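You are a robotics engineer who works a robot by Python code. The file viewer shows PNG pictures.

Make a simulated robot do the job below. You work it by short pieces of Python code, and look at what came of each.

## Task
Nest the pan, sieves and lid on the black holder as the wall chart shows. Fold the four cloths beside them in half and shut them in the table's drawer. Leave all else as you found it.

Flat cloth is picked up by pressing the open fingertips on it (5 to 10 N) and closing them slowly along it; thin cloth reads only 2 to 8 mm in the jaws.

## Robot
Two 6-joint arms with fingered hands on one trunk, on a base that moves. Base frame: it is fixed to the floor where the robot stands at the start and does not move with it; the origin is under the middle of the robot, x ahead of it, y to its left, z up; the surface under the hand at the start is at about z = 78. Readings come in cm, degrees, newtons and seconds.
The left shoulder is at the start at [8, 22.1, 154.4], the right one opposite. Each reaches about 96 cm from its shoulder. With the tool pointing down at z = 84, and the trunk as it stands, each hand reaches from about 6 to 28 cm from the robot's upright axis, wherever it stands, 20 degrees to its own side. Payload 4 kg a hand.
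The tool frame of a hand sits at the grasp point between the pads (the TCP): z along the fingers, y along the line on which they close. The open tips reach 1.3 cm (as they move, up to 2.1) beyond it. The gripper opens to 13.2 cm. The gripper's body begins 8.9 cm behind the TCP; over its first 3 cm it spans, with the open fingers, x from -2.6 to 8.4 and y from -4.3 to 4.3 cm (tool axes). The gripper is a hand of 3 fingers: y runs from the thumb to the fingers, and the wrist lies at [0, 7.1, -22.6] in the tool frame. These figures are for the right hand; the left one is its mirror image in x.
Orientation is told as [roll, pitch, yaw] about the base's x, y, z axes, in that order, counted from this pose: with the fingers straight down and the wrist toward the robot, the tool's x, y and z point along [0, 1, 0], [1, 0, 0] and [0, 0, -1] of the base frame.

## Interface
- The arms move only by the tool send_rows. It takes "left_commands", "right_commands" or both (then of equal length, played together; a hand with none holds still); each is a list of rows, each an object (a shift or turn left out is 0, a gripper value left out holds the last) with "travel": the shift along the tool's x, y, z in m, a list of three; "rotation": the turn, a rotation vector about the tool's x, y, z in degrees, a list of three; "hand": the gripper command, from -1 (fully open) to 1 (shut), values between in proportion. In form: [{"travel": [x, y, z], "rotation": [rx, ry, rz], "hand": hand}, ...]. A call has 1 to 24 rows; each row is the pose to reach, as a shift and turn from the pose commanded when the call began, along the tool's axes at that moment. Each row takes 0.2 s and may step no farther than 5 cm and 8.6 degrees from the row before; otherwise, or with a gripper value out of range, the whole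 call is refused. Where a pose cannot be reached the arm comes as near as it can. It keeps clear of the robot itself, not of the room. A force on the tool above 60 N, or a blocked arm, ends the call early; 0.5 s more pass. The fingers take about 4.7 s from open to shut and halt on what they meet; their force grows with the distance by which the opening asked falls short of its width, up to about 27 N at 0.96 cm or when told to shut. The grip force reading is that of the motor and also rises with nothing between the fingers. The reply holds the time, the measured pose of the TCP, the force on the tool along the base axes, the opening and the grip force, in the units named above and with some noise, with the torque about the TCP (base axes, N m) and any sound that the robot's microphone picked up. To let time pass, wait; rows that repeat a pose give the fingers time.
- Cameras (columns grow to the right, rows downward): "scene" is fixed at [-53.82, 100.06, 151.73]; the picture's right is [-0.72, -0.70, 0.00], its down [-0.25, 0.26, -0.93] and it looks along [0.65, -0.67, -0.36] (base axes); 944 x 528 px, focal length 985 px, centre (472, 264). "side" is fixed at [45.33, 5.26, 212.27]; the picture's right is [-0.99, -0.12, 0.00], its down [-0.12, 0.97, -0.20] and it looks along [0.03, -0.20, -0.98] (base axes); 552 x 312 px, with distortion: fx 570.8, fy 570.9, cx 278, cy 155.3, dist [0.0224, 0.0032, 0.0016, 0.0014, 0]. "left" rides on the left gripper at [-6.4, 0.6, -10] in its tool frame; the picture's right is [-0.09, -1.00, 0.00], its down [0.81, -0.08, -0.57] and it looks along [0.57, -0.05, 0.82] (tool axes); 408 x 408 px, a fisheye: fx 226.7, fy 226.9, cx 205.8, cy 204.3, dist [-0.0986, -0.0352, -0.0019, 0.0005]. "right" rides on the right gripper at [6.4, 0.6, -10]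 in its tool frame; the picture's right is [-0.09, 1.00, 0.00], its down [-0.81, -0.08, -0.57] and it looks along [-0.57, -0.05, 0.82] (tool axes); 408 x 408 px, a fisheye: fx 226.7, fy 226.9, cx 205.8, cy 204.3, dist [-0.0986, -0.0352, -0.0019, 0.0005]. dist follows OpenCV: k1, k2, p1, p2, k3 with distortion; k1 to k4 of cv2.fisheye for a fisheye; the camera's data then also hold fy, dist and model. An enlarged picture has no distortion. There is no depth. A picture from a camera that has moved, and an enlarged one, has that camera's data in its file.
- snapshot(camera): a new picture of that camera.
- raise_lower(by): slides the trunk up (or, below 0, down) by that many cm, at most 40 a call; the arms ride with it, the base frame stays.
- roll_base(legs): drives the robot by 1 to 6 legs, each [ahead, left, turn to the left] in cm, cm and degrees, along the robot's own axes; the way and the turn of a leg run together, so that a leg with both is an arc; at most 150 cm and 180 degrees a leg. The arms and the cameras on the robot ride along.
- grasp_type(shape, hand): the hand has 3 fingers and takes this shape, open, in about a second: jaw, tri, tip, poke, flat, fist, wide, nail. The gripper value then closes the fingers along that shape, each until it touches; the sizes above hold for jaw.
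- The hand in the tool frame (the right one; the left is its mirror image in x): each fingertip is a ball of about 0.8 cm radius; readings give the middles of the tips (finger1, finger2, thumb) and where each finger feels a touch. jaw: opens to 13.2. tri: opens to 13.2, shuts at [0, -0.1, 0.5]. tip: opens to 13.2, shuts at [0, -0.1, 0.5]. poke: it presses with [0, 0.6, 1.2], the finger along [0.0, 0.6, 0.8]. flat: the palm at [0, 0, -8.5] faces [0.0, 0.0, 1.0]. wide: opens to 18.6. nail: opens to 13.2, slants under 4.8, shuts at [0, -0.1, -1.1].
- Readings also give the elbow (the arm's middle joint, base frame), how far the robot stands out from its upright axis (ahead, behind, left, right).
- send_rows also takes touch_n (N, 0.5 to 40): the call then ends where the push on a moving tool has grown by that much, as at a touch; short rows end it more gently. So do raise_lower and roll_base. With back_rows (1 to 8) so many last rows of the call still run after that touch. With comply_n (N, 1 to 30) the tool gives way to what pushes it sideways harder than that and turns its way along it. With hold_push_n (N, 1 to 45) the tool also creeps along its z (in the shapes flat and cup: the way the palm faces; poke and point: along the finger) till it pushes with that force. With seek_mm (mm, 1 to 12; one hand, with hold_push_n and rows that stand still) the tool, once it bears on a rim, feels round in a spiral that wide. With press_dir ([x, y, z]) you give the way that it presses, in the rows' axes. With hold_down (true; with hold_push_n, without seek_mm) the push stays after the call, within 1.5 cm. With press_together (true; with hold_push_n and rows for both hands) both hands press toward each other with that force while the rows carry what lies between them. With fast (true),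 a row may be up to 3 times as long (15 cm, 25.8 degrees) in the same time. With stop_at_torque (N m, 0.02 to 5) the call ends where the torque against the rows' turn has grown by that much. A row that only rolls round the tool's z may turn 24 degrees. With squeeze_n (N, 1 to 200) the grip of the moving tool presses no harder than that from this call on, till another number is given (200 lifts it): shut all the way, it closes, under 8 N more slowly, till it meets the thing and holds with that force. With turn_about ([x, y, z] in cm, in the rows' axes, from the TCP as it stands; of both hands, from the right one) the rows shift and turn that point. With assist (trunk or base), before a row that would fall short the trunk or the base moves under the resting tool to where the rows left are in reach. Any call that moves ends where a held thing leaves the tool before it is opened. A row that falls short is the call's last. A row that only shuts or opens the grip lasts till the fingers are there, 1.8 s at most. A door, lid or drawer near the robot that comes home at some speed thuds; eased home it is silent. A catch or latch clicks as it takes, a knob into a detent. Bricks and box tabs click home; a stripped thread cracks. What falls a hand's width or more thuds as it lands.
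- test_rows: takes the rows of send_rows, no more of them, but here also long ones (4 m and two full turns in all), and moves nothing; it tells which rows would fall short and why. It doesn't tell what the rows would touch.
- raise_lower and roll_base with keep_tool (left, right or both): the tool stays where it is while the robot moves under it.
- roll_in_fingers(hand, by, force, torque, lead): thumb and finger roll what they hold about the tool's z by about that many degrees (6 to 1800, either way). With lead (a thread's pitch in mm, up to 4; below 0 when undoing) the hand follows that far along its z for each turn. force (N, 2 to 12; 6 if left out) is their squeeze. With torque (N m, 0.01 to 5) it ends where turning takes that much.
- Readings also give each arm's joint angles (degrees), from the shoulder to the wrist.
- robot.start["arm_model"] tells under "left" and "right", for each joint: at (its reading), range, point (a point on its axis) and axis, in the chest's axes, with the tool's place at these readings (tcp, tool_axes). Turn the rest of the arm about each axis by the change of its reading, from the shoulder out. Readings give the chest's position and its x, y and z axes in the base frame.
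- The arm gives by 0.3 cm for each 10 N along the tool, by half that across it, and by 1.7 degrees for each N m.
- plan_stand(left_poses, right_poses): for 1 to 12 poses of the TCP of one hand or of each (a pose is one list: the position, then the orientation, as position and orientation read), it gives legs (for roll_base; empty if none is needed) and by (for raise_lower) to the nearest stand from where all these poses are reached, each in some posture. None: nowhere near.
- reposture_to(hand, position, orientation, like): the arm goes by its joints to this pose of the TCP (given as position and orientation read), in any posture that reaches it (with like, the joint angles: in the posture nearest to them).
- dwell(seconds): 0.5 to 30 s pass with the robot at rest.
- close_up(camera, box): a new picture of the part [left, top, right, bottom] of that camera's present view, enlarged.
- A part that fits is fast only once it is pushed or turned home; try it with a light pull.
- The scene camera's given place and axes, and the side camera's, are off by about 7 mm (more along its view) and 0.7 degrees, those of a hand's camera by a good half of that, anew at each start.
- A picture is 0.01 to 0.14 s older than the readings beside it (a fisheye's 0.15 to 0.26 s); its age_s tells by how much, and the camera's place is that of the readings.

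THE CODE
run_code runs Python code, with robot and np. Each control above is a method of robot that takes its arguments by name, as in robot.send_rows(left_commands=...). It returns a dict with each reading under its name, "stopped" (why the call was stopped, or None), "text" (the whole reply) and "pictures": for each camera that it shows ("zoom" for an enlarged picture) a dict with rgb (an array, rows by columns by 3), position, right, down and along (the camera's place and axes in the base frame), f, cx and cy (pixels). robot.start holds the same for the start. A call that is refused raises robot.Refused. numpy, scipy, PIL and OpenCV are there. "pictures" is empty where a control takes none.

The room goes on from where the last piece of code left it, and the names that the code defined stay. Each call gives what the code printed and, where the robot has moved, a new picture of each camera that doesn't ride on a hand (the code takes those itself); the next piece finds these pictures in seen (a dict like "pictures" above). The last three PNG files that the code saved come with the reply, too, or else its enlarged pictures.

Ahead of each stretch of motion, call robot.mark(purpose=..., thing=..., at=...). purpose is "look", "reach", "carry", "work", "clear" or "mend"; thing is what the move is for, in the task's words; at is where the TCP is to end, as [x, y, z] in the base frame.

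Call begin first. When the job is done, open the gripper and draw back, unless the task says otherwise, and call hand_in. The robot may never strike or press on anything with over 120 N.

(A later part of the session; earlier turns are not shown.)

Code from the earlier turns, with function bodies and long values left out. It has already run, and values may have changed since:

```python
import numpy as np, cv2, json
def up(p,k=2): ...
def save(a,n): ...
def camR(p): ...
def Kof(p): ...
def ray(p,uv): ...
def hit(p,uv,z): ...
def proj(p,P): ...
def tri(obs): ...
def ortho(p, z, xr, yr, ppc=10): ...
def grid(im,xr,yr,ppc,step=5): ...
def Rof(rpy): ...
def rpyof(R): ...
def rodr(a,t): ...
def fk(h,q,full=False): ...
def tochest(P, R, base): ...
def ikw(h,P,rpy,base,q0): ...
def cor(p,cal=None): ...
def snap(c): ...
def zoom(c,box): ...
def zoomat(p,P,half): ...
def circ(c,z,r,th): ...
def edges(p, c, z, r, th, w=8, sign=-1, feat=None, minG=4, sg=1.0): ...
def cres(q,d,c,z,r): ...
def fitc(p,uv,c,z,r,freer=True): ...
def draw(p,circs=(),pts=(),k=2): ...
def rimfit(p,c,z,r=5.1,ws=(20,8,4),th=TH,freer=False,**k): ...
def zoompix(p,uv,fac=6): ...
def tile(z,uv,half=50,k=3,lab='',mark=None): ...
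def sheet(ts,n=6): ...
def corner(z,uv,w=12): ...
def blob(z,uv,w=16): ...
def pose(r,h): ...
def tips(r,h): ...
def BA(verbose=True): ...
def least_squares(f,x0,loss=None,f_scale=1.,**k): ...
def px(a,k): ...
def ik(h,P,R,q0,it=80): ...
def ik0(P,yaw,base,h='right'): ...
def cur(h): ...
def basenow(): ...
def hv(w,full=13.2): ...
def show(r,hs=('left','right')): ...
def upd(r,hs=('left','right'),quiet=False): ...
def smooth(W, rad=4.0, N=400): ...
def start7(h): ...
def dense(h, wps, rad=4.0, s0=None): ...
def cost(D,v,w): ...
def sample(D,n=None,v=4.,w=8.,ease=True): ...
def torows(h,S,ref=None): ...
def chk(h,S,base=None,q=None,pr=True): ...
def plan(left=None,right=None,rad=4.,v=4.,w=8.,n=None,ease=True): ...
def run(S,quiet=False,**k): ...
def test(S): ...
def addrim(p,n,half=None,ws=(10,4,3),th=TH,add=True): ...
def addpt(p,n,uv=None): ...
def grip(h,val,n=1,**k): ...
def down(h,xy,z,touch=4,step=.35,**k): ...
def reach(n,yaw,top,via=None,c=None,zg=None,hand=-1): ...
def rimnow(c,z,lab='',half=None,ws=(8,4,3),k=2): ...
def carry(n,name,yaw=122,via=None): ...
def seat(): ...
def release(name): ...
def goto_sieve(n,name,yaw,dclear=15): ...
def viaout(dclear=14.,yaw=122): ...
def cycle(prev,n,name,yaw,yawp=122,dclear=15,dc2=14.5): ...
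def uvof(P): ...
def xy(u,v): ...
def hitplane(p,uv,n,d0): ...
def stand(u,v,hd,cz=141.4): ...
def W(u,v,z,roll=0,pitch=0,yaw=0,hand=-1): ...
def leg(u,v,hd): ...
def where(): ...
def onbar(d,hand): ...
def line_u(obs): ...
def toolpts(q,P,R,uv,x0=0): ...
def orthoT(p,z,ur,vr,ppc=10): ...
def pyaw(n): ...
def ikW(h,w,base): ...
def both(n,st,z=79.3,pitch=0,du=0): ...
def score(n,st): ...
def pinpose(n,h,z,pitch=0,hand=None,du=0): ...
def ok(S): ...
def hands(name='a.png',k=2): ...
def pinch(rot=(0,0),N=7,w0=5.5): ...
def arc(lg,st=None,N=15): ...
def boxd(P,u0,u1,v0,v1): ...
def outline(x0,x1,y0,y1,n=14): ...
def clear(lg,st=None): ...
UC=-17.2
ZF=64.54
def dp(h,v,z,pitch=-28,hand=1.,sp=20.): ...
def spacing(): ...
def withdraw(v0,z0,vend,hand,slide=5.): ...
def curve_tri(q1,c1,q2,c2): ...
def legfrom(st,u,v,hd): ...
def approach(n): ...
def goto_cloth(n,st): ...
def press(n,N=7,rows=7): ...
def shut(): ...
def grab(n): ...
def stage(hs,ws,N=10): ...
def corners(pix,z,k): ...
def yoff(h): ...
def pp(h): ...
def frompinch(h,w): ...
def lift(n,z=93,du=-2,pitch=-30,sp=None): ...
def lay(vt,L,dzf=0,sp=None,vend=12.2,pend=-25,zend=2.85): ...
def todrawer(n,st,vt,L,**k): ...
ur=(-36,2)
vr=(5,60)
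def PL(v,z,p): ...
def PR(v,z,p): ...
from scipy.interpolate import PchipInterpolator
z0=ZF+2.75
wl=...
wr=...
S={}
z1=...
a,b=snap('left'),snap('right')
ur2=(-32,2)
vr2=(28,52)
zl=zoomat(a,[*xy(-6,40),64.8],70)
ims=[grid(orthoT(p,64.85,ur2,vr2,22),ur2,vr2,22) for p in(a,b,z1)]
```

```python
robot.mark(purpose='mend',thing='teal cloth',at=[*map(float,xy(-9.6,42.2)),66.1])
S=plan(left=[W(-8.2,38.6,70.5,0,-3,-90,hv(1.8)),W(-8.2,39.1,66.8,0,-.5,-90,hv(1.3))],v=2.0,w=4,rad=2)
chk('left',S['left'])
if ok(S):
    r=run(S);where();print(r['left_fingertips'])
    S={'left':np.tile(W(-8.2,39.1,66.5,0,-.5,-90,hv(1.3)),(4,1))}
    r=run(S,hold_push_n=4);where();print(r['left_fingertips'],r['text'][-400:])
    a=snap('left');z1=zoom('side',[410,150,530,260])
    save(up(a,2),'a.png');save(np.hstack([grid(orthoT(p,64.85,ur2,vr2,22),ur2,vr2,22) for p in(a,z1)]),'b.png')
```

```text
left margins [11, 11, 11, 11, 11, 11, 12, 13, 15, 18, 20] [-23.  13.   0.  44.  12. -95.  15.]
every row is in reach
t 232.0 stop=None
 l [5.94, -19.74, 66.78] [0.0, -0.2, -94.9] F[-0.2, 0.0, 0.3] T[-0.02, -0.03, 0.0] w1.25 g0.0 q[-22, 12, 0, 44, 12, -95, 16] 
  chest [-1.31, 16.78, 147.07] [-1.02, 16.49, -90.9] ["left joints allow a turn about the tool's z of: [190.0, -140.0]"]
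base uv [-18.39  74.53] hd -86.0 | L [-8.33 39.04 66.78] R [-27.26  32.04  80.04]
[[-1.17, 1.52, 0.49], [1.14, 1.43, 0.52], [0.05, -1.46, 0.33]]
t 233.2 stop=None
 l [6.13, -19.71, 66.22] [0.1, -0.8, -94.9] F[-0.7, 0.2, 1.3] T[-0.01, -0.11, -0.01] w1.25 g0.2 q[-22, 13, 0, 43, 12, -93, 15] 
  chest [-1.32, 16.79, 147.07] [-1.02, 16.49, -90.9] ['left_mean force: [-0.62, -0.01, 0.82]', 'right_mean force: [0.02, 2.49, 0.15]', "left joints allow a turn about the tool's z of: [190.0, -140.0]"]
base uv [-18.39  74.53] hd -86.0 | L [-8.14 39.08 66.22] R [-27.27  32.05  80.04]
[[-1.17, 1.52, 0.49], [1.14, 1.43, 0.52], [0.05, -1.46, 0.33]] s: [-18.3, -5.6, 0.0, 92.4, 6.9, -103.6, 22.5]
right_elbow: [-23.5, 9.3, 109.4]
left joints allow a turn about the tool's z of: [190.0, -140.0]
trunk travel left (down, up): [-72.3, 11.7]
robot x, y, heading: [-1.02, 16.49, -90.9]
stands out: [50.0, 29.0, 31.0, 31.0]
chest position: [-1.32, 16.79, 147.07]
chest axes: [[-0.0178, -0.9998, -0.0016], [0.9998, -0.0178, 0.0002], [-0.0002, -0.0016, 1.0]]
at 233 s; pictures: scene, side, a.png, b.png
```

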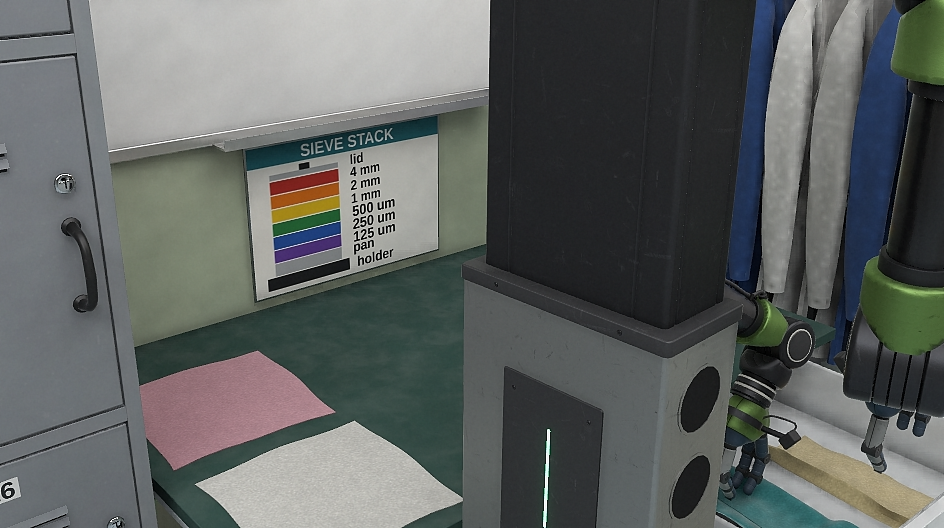

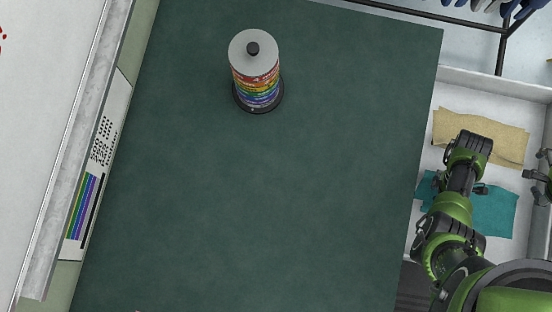

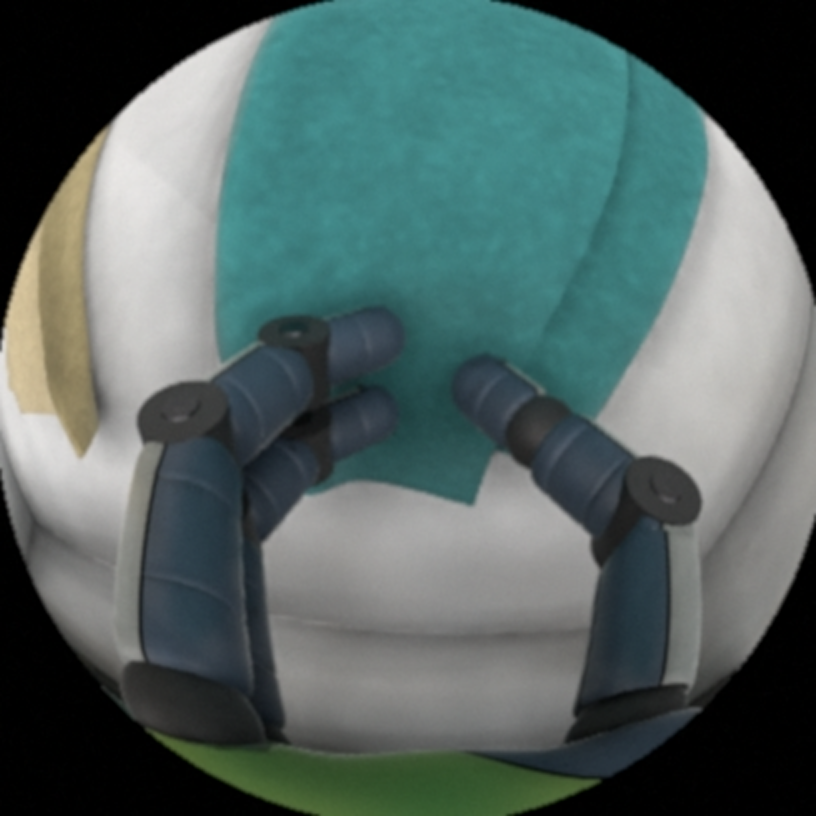

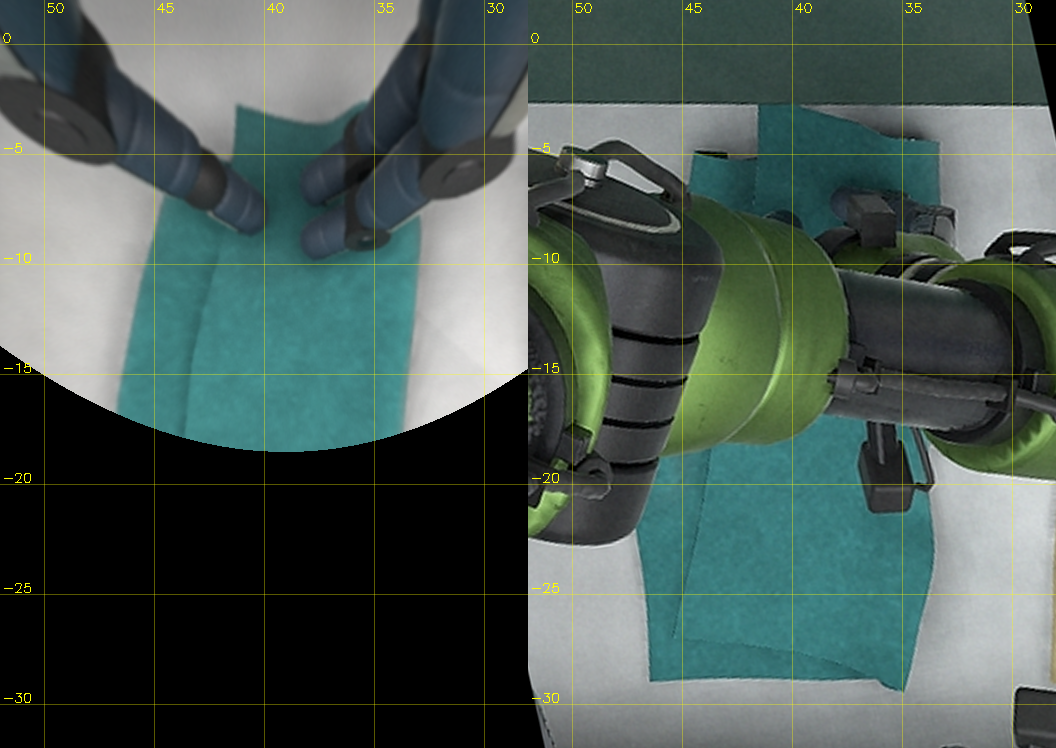

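```python
p0=np.array(W(-8.15,39.1,66.2,0,-.3,-90,hv(1.3)));p1=np.array(W(-9.5,42.0,66.2,0,-.3,-90,hv(1.3)))
t=np.array([0,0,.1,.25,.42,.6,.78,.93,1.])
S={'left':p0+(p1-p0)*t[:,None]}
r=run(S,hold_push_n=3.5);where();print(r['left_fingertips'])
a=snap('left');z1=zoom('side',[410,150,530,260])
save(up(a,2),'a.png');save(np.hstack([grid(orthoT(p,64.85,ur2,vr2,22),ur2,vr2,22) for p in(a,z1)]),'b.png')
```

```text
t 235.8 stop=None
 l [4.98, -16.76, 65.97] [0.0, -0.1, -94.9] F[0.8, -1.7, 4.9] T[0.07, 0.05, 0.02] w1.22 g0.1 q[-26, 9, 0, 47, 14, -94, 18] 
  chest [-1.32, 16.81, 147.07] [-1.02, 16.49, -90.9] ["left joints allow a turn about the tool's z of: [190.0, -140.0]"]
base uv [-18.39  74.53] hd -86.0 | L [-9.54 41.92 65.97] R [-27.26  32.04  80.04]
[[-1.17, 1.52, 0.49], [1.14, 1.43, 0.52], [0.05, -1.46, 0.33]]
at 236 s; pictures: scene, side, a.png, b.png
```

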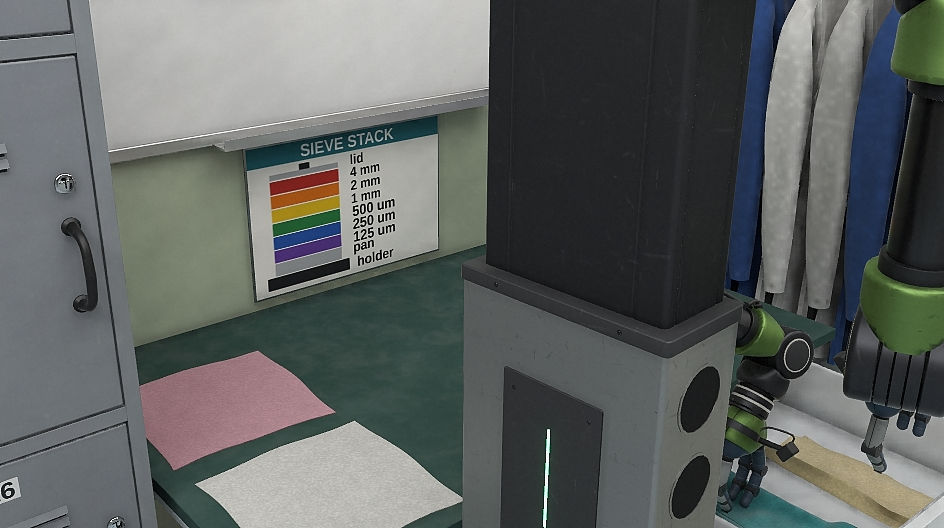

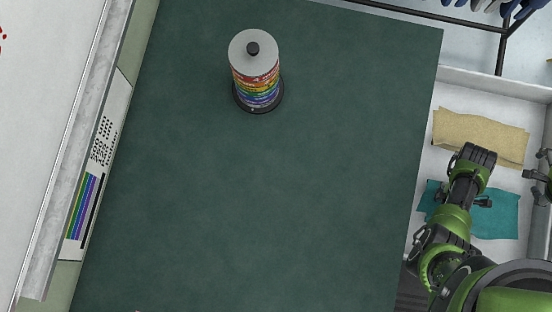

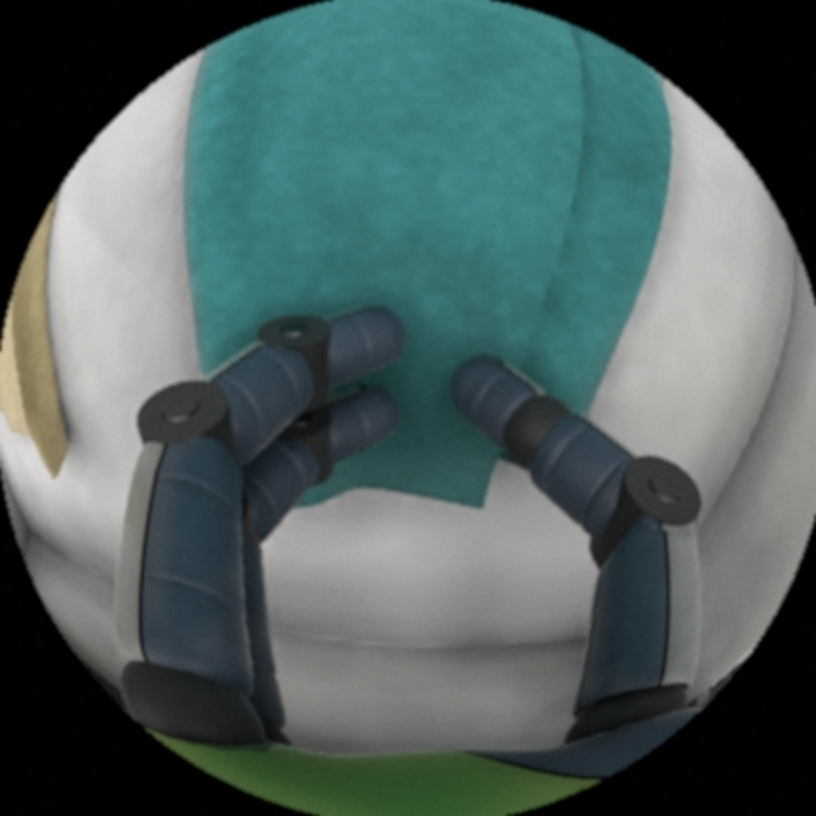

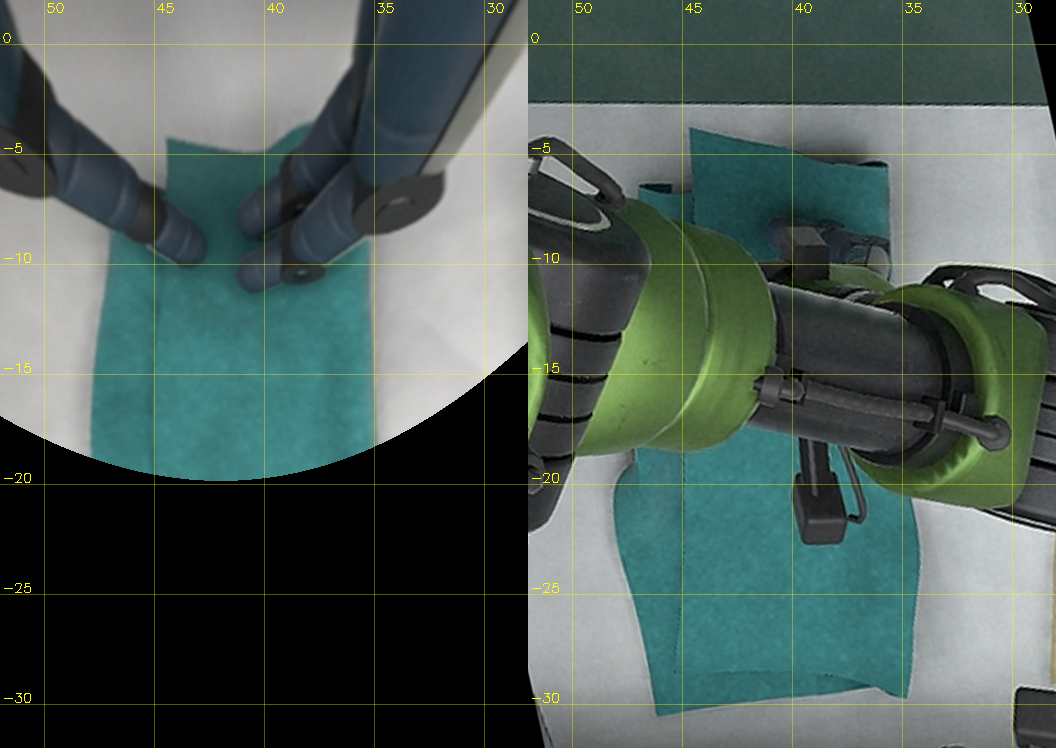

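```python
def attip(h,u,v,z,roll,pitch,yaw,hand,tip):
    w=np.array(W(u,v,z,roll,pitch,yaw,hand));d=Rof(w[3:6])@np.array(tip);w[:2]-=d[:2];return w
h13=hv(1.3)
Lp=attip('left',-5.35,43.1,66.65,10,0,-90,h13,[-1.17,1.5,.49]);Rp=attip('right',-23.5,46.55,66.55,0,0,-80,h13,[0,1.5,.49])
robot.mark(purpose='mend',thing='teal cloth',at=[float(x) for x in Lp[:3]])
l0=start7('left');l1=l0.copy();l1[2]=67.6;l2=Lp.copy();l2[2]=67.8
r1=np.array(W(-25,44,73.5,0,-9,-84,hv(2.8)));r2=Rp.copy();r2[2]=68.5;r2[4]=-1.5
S=plan(left=[l1,l2,Lp],right=[r1,r2,Rp],v=2.3,w=4.5,rad=1.5)
for h in S: chk(h,S[h])
print(len(S['left']))
if ok(S):
    r=run(S);where();print(r['left_fingertips'],r['right_fingertips'])
    a,b=hands();z1=zoom('side',[410,150,530,260])
    save(np.hstack([grid(orthoT(p,64.8,ur2,vr2,22),ur2,vr2,22) for p in(a,b,z1)]),'b.png')
```

```text
left margins [20, 18, 17, 16, 15, 15, 14, 14, 14, 14, 15, 16] [-25.   4.   0.  55.   6. -99.  24.]
right margins [11, 11, 11, 11, 11, 12, 12, 13, 14, 15, 17, 18] [-32.  -2.   0.  62.  16. -97.  22.]
12
every row is in reach
t 238.9 stop=None
 l [10.53, -14.41, 66.51] [9.7, 0.0, -95.0] F[-0.5, 0.3, 0.7] T[-0.07, -0.06, 0.0] w1.31 g0.1 q[-25, 3, 0, 56, 6, -99, 23]
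 r [-8.64, -9.45, 66.55] [0.1, -0.2, -85.2] F[-0.3, 0.3, 0.7] T[-0.08, -0.03, -0.02] w1.41 g0.1 q[-32, -2, 0, 63, 16, -97, 23] 
  chest [-1.29, 16.84, 147.07] [-1.02, 16.49, -90.9] ["left joints allow a turn about the tool's z of: [60.0, -140.0]", "right joints allow a turn about the tool's z of: [130.0, -200.0]"]
base uv [-18.39  74.53] hd -86.0 | L [-4.22 44.74 66.51] R [-23.74  48.03  66.55]
[[-1.17, 1.52, 0.49], [1.17, 1.46, 0.55], [0.05, -1.46, 0.33]] [[1.2, 1.45, 0.55], [-1.22, 1.57, 0.48], [0.05, -1.44, 0.37]]
at 239 s; pictures: scene, side, a.png, b.png
```

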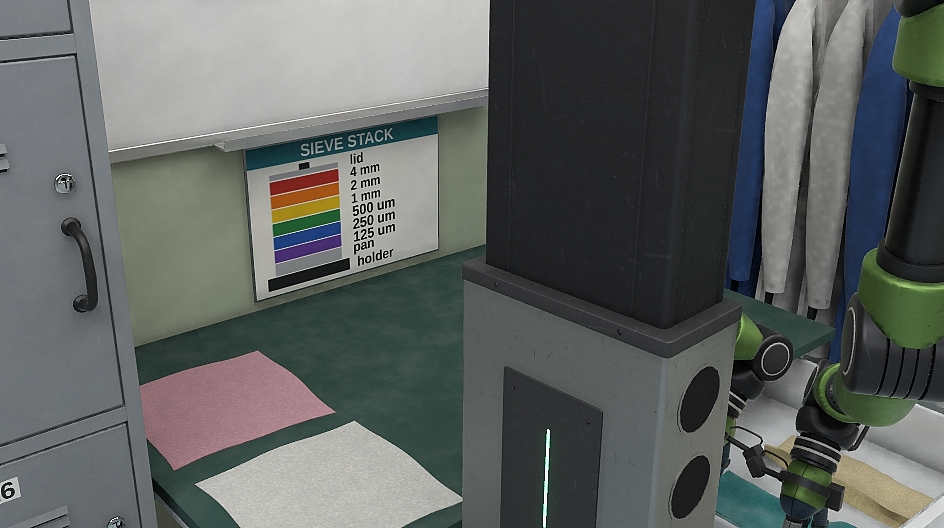

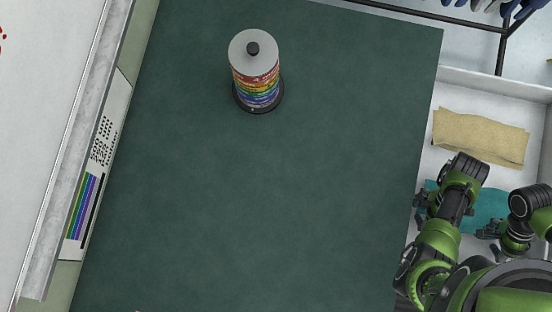

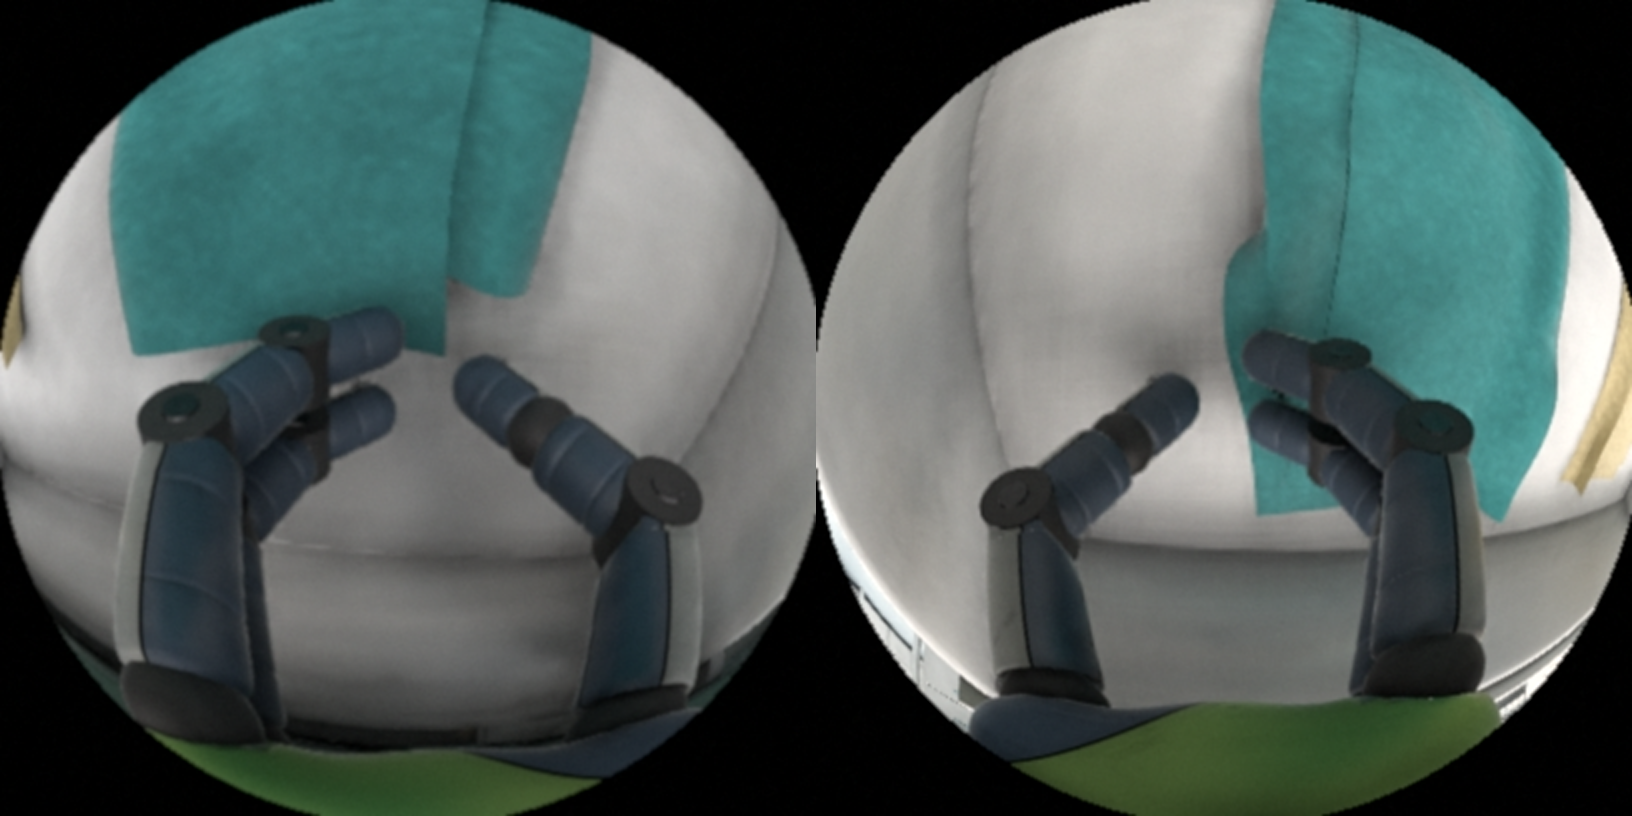

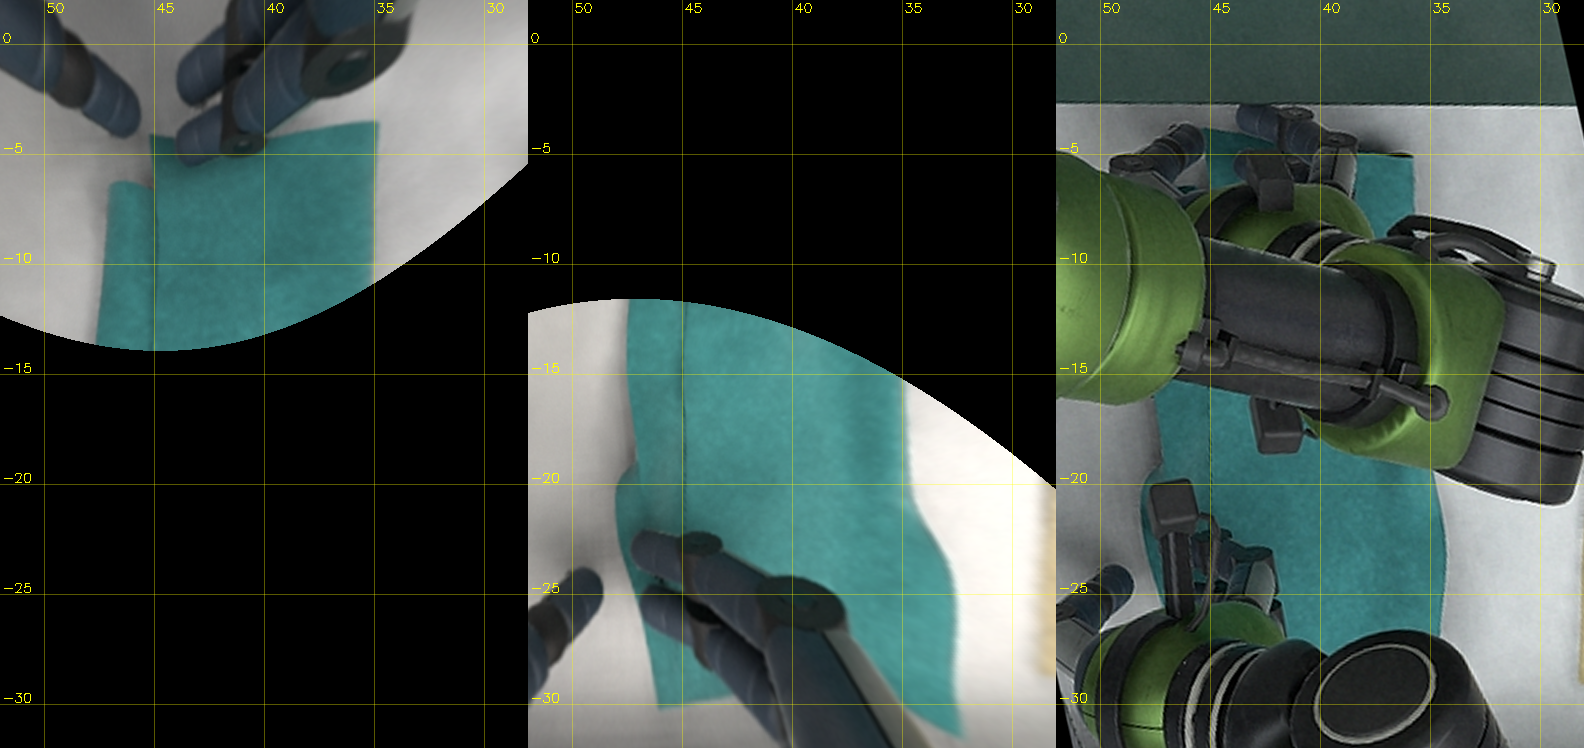

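```python
za=zoom('left',[195,95,305,205]);zb=zoom('right',[180,60,280,160])
def enh(im):
    x=im.astype(np.float32);lo,hi=np.percentile(x,.5),np.percentile(x,85);return np.clip((x-lo)/(hi-lo)*255,0,255).astype(np.uint8)
save(np.hstack([enh(up(za,2)),enh(up(zb,2))]),'a.png')
zs=zoom('scene',[715,455,815,528]);save(enh(up(zs,1.5)),'b.png')
```

```text
at 239 s; pictures: a.png, b.png
```

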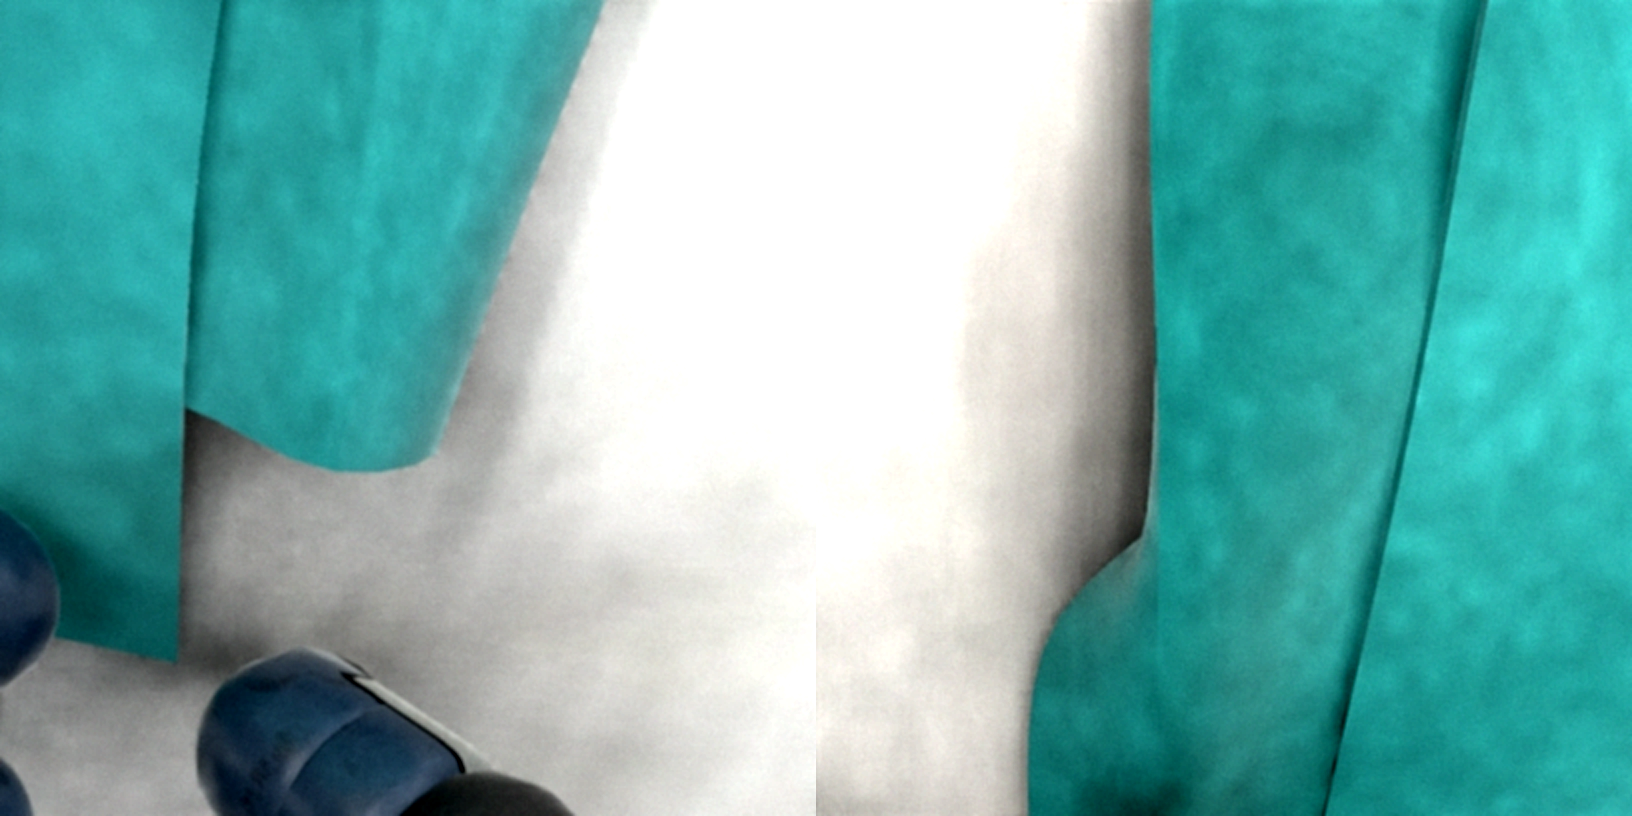

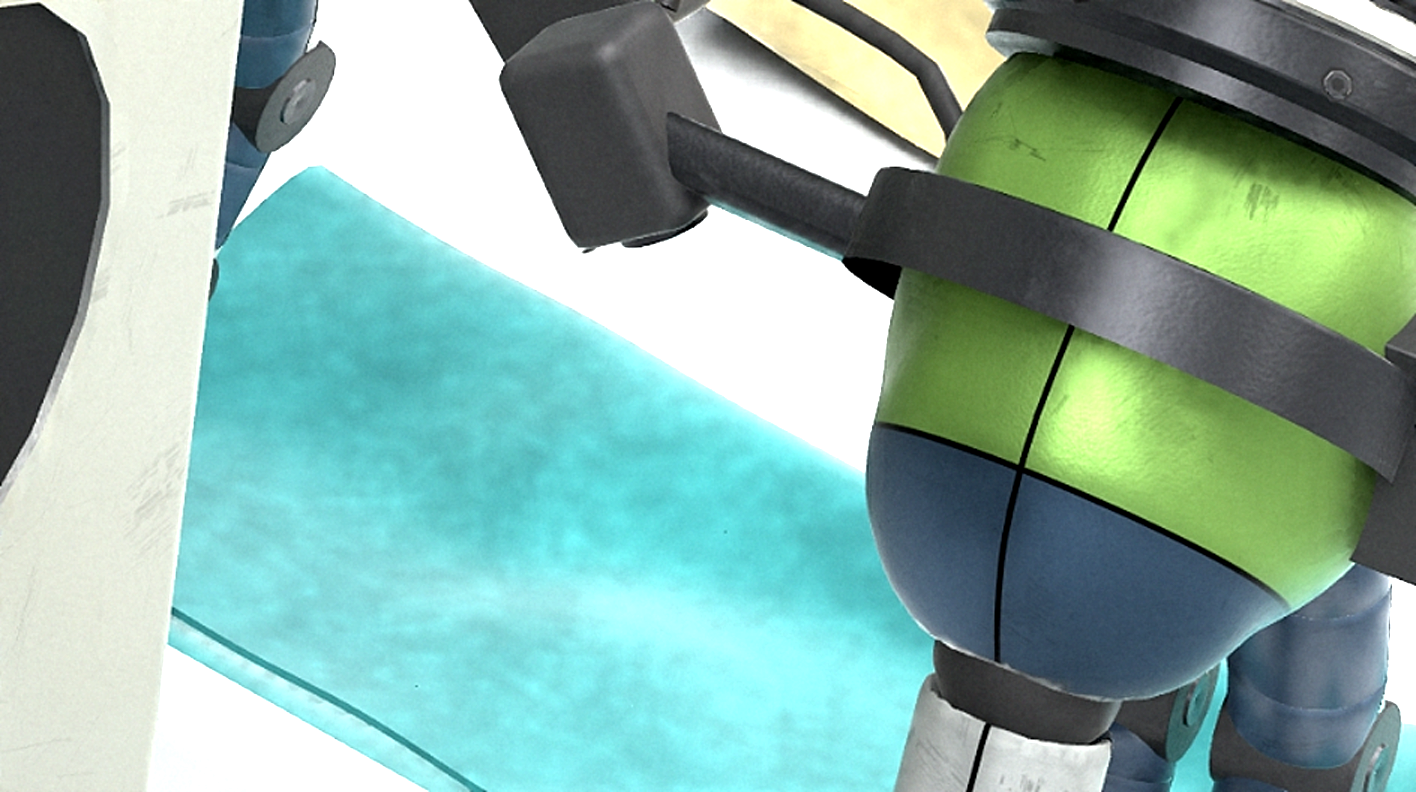

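```python
L0=attip('left',-5.3,43.3,66.3,10,0,-90,h13,[-1.17,1.5,.49]);L1=attip('left',-5.6,46.5,66.3,10,0,-90,h13,[-1.17,1.5,.49])
R0p=attip('right',-23.5,46.8,66.15,0,0,-80,h13,[0,1.5,.49])
robot.mark(purpose='mend',thing='teal cloth',at=[float(x) for x in L1[:3]])
t=np.array([0,0,0,0,0,.08,.22,.38,.54,.7,.84,.95,1.])
S={'left':L0+(L1-L0)*t[:,None],'right':np.tile(R0p,(len(t),1))}
r=run(S,hold_push_n=3.5);where();print(r['left_fingertips'],r['right_fingertips'])
ur2=(-32,2);vr2=(30,54)
a,b=hands();z1=zoom('side',[410,150,530,260])
save(np.hstack([grid(orthoT(p,64.8,ur2,vr2,22),ur2,vr2,22) for p in(a,b,z1)]),'b.png')
```

```text
t 242.1 stop=None
 l [10.5, -11.17, 66.09] [10.0, -0.3, -95.0] F[-0.5, -0.4, 2.2] T[-0.08, -0.04, 0.0] w1.34 g0.0 q[-28, -1, 0, 60, 8, -98, 26]
 r [-8.58, -9.28, 65.9] [0.1, -0.2, -84.8] F[0.0, 0.5, 4.5] T[-0.2, -0.08, -0.02] w1.34 g0.1 q[-32, -2, 0, 61, 16, -95, 22] 
  chest [-1.28, 16.87, 147.06] [-1.02, 16.49, -90.9] ["left joints allow a turn about the tool's z of: [200.0, -130.0]", "right joints allow a turn about the tool's z of: [130.0, -200.0]"]
base uv [-18.39  74.53] hd -86.0 | L [-4.53 47.97 66.09] R [-23.7  48.2  65.9]
[[-1.17, 1.52, 0.49], [1.17, 1.46, 0.55], [0.05, -1.46, 0.33]] [[1.24, 1.4, 0.49], [-1.22, 1.57, 0.48], [0.0, -1.52, 0.4]]
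at 242 s; pictures: scene, side, a.png, b.png
```

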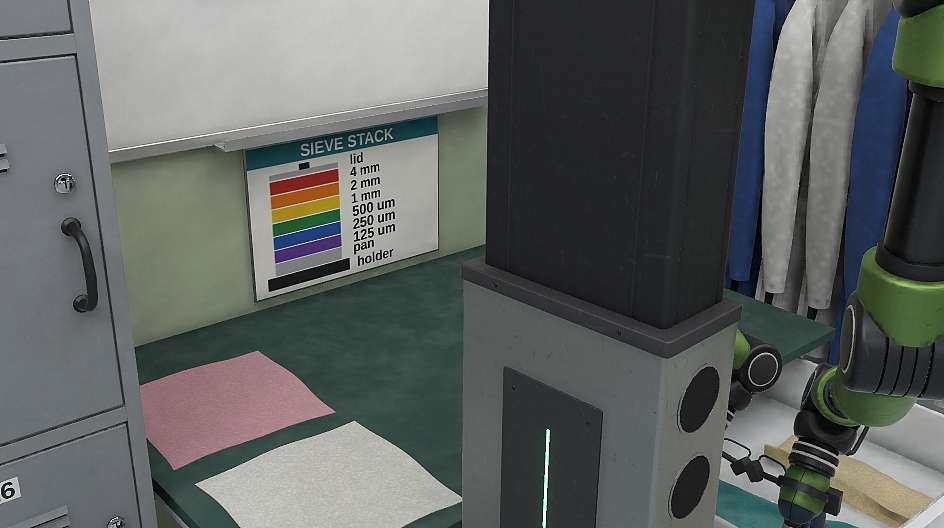

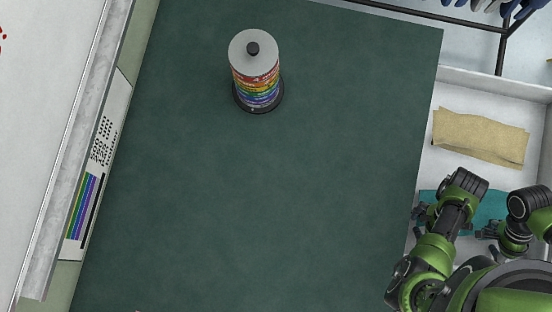

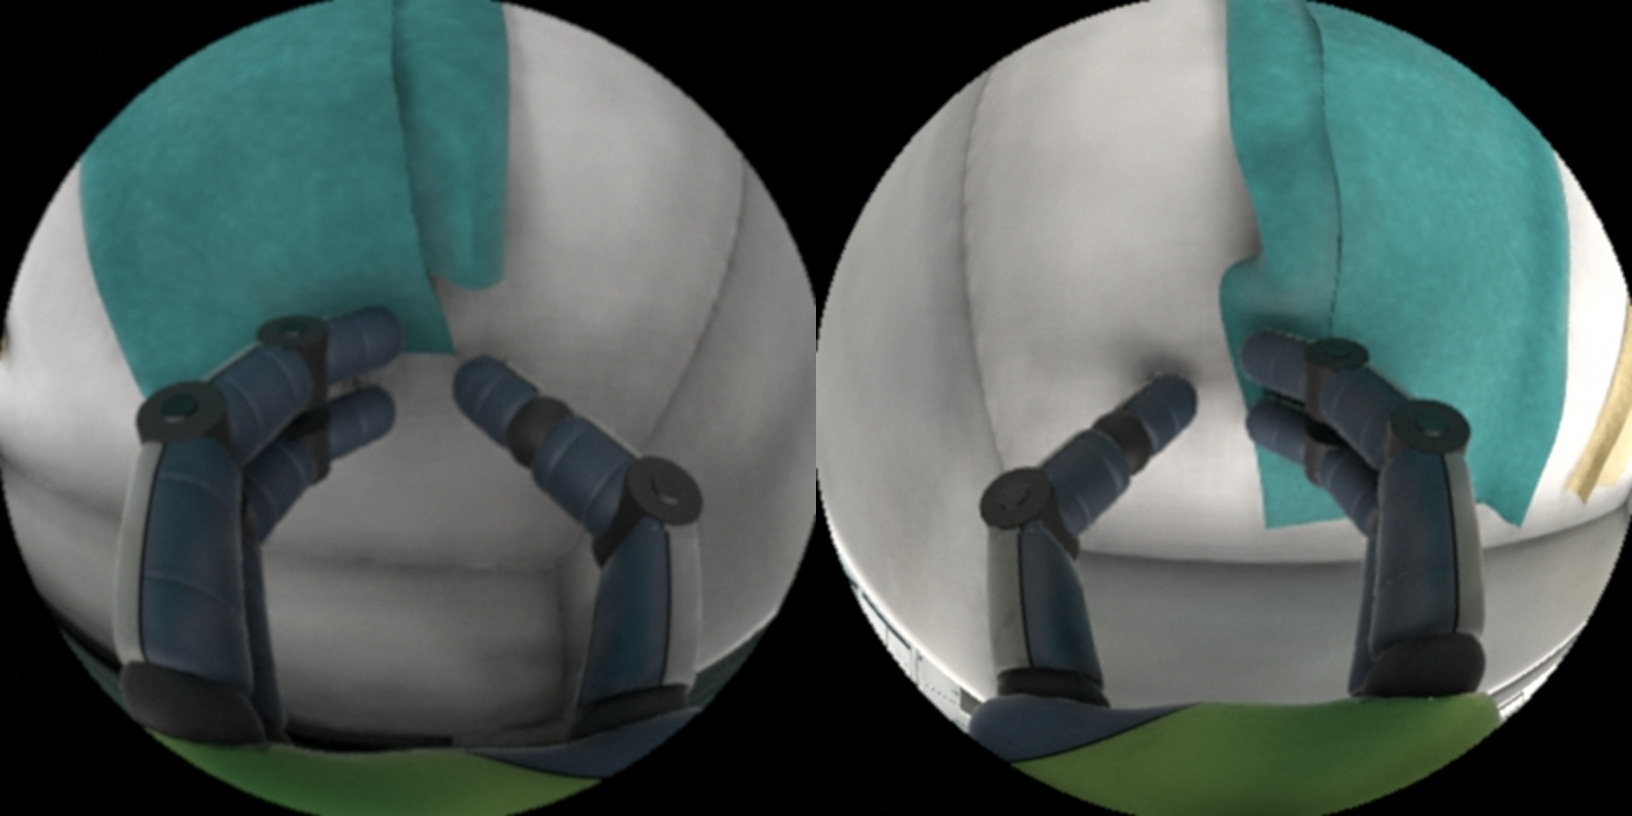

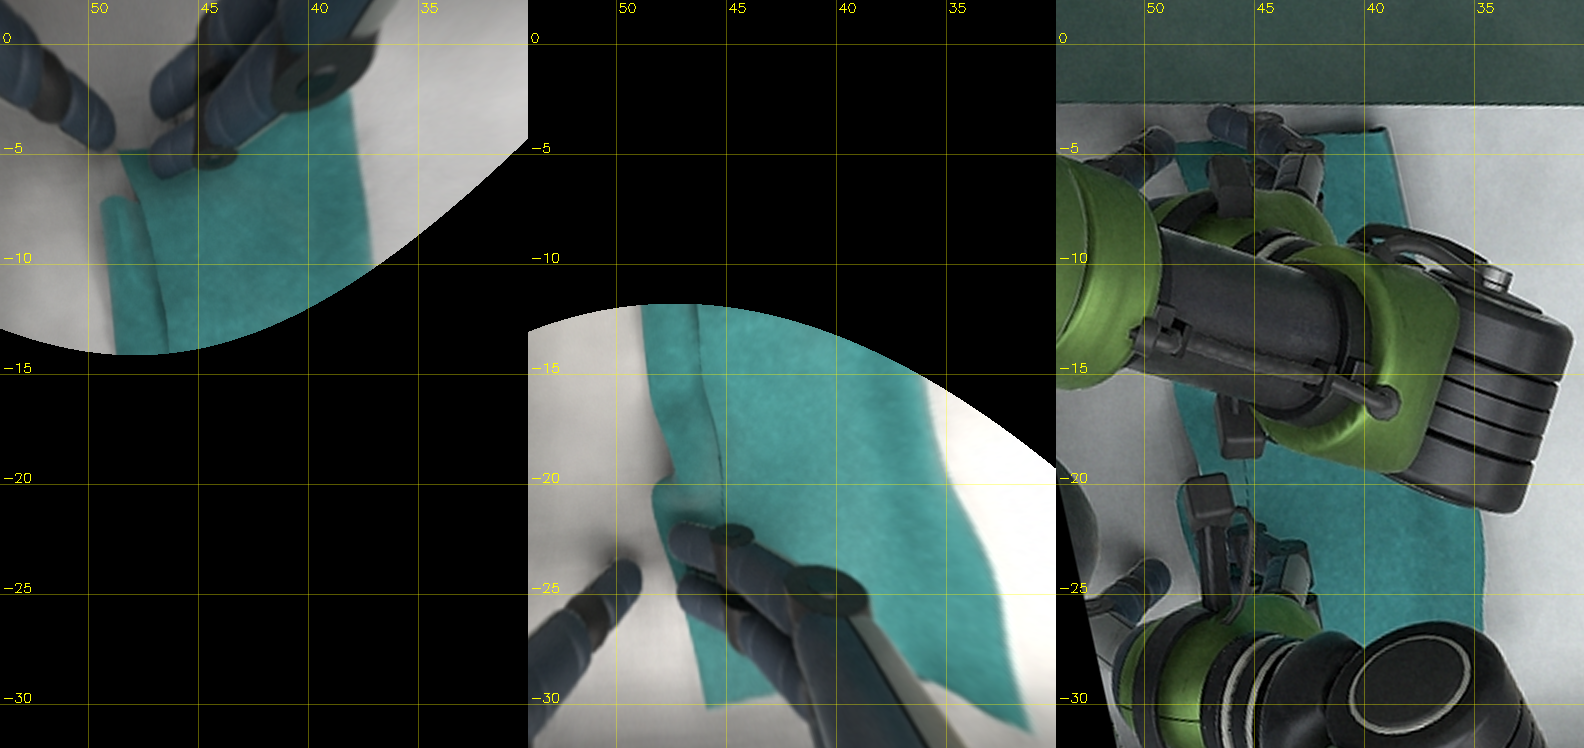

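```python
robot.mark(purpose='mend',thing='teal cloth',at=[*map(float,xy(-16.7,38.5)),66.2])
l1=start7('left');l1[2]=68.3;r1=start7('right');r1[2]=68.3
S=plan(left=[l1,W(-6.8,40.3,69.3,0,-.5,-82,hv(3.8))],right=[r1,W(-26.4,36.8,69.3,0,-.5,-88,hv(3.8))],v=2.0,w=4,rad=1.5)
for h in S: chk(h,S[h])
if ok(S):
    r=run(S);where();print(r['left_fingertips'],r['right_fingertips'])
    a,b=hands();z1=zoom('side',[410,150,530,260])
    save(np.hstack([grid(orthoT(p,64.8,ur2,vr2,22),ur2,vr2,22) for p in(a,b,z1)]),'b.png')
    save(np.hstack([grid(orthoT(p,66.6,ur2,vr2,22),ur2,vr2,22) for p in(a,b,z1)]),'c.png')
```

```text
left margins [15, 13, 12, 12, 13, 13, 13, 14, 14] [ -20.    5.    0.   59.   15. -101.   22.]
right margins [18, 15, 14, 14, 14, 13, 14, 14, 14] [ -17.    9.    0.   55.   12. -101.   18.]
every row is in reach
t 244.5 stop=None
 l [7.62, -18.65, 69.22] [0.3, -0.5, -87.0] F[-0.3, 0.7, 0.0] T[-0.11, -0.04, 0.0] w3.78 g0.1 q[-20, 5, 0, 60, 15, -101, 22]
 r [-12.29, -20.3, 69.14] [0.0, -0.1, -93.0] F[0.0, 1.2, 0.2] T[-0.21, 0.02, -0.01] w3.74 g0.0 q[-18, 8, 0, 55, 13, -101, 18] 
  chest [-1.3, 16.75, 147.06] [-1.02, 16.49, -90.9] ["left joints allow a turn about the tool's z of: [200.0, -140.0]", "right joints allow a turn about the tool's z of: [140.0, -190.0]"]
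base uv [-18.39  74.53] hd -86.0 | L [-6.75 40.27 69.22] R [-26.44  36.91  69.14]
[[-1.15, 2.69, 0.49], [1.18, 2.69, 0.5], [0.04, -2.8, 0.4]] [[1.24, 2.72, 0.52], [-1.18, 2.68, 0.56], [-0.04, -2.81, 0.34]]
at 245 s; pictures: scene, side, a.png, b.png, c.png
```

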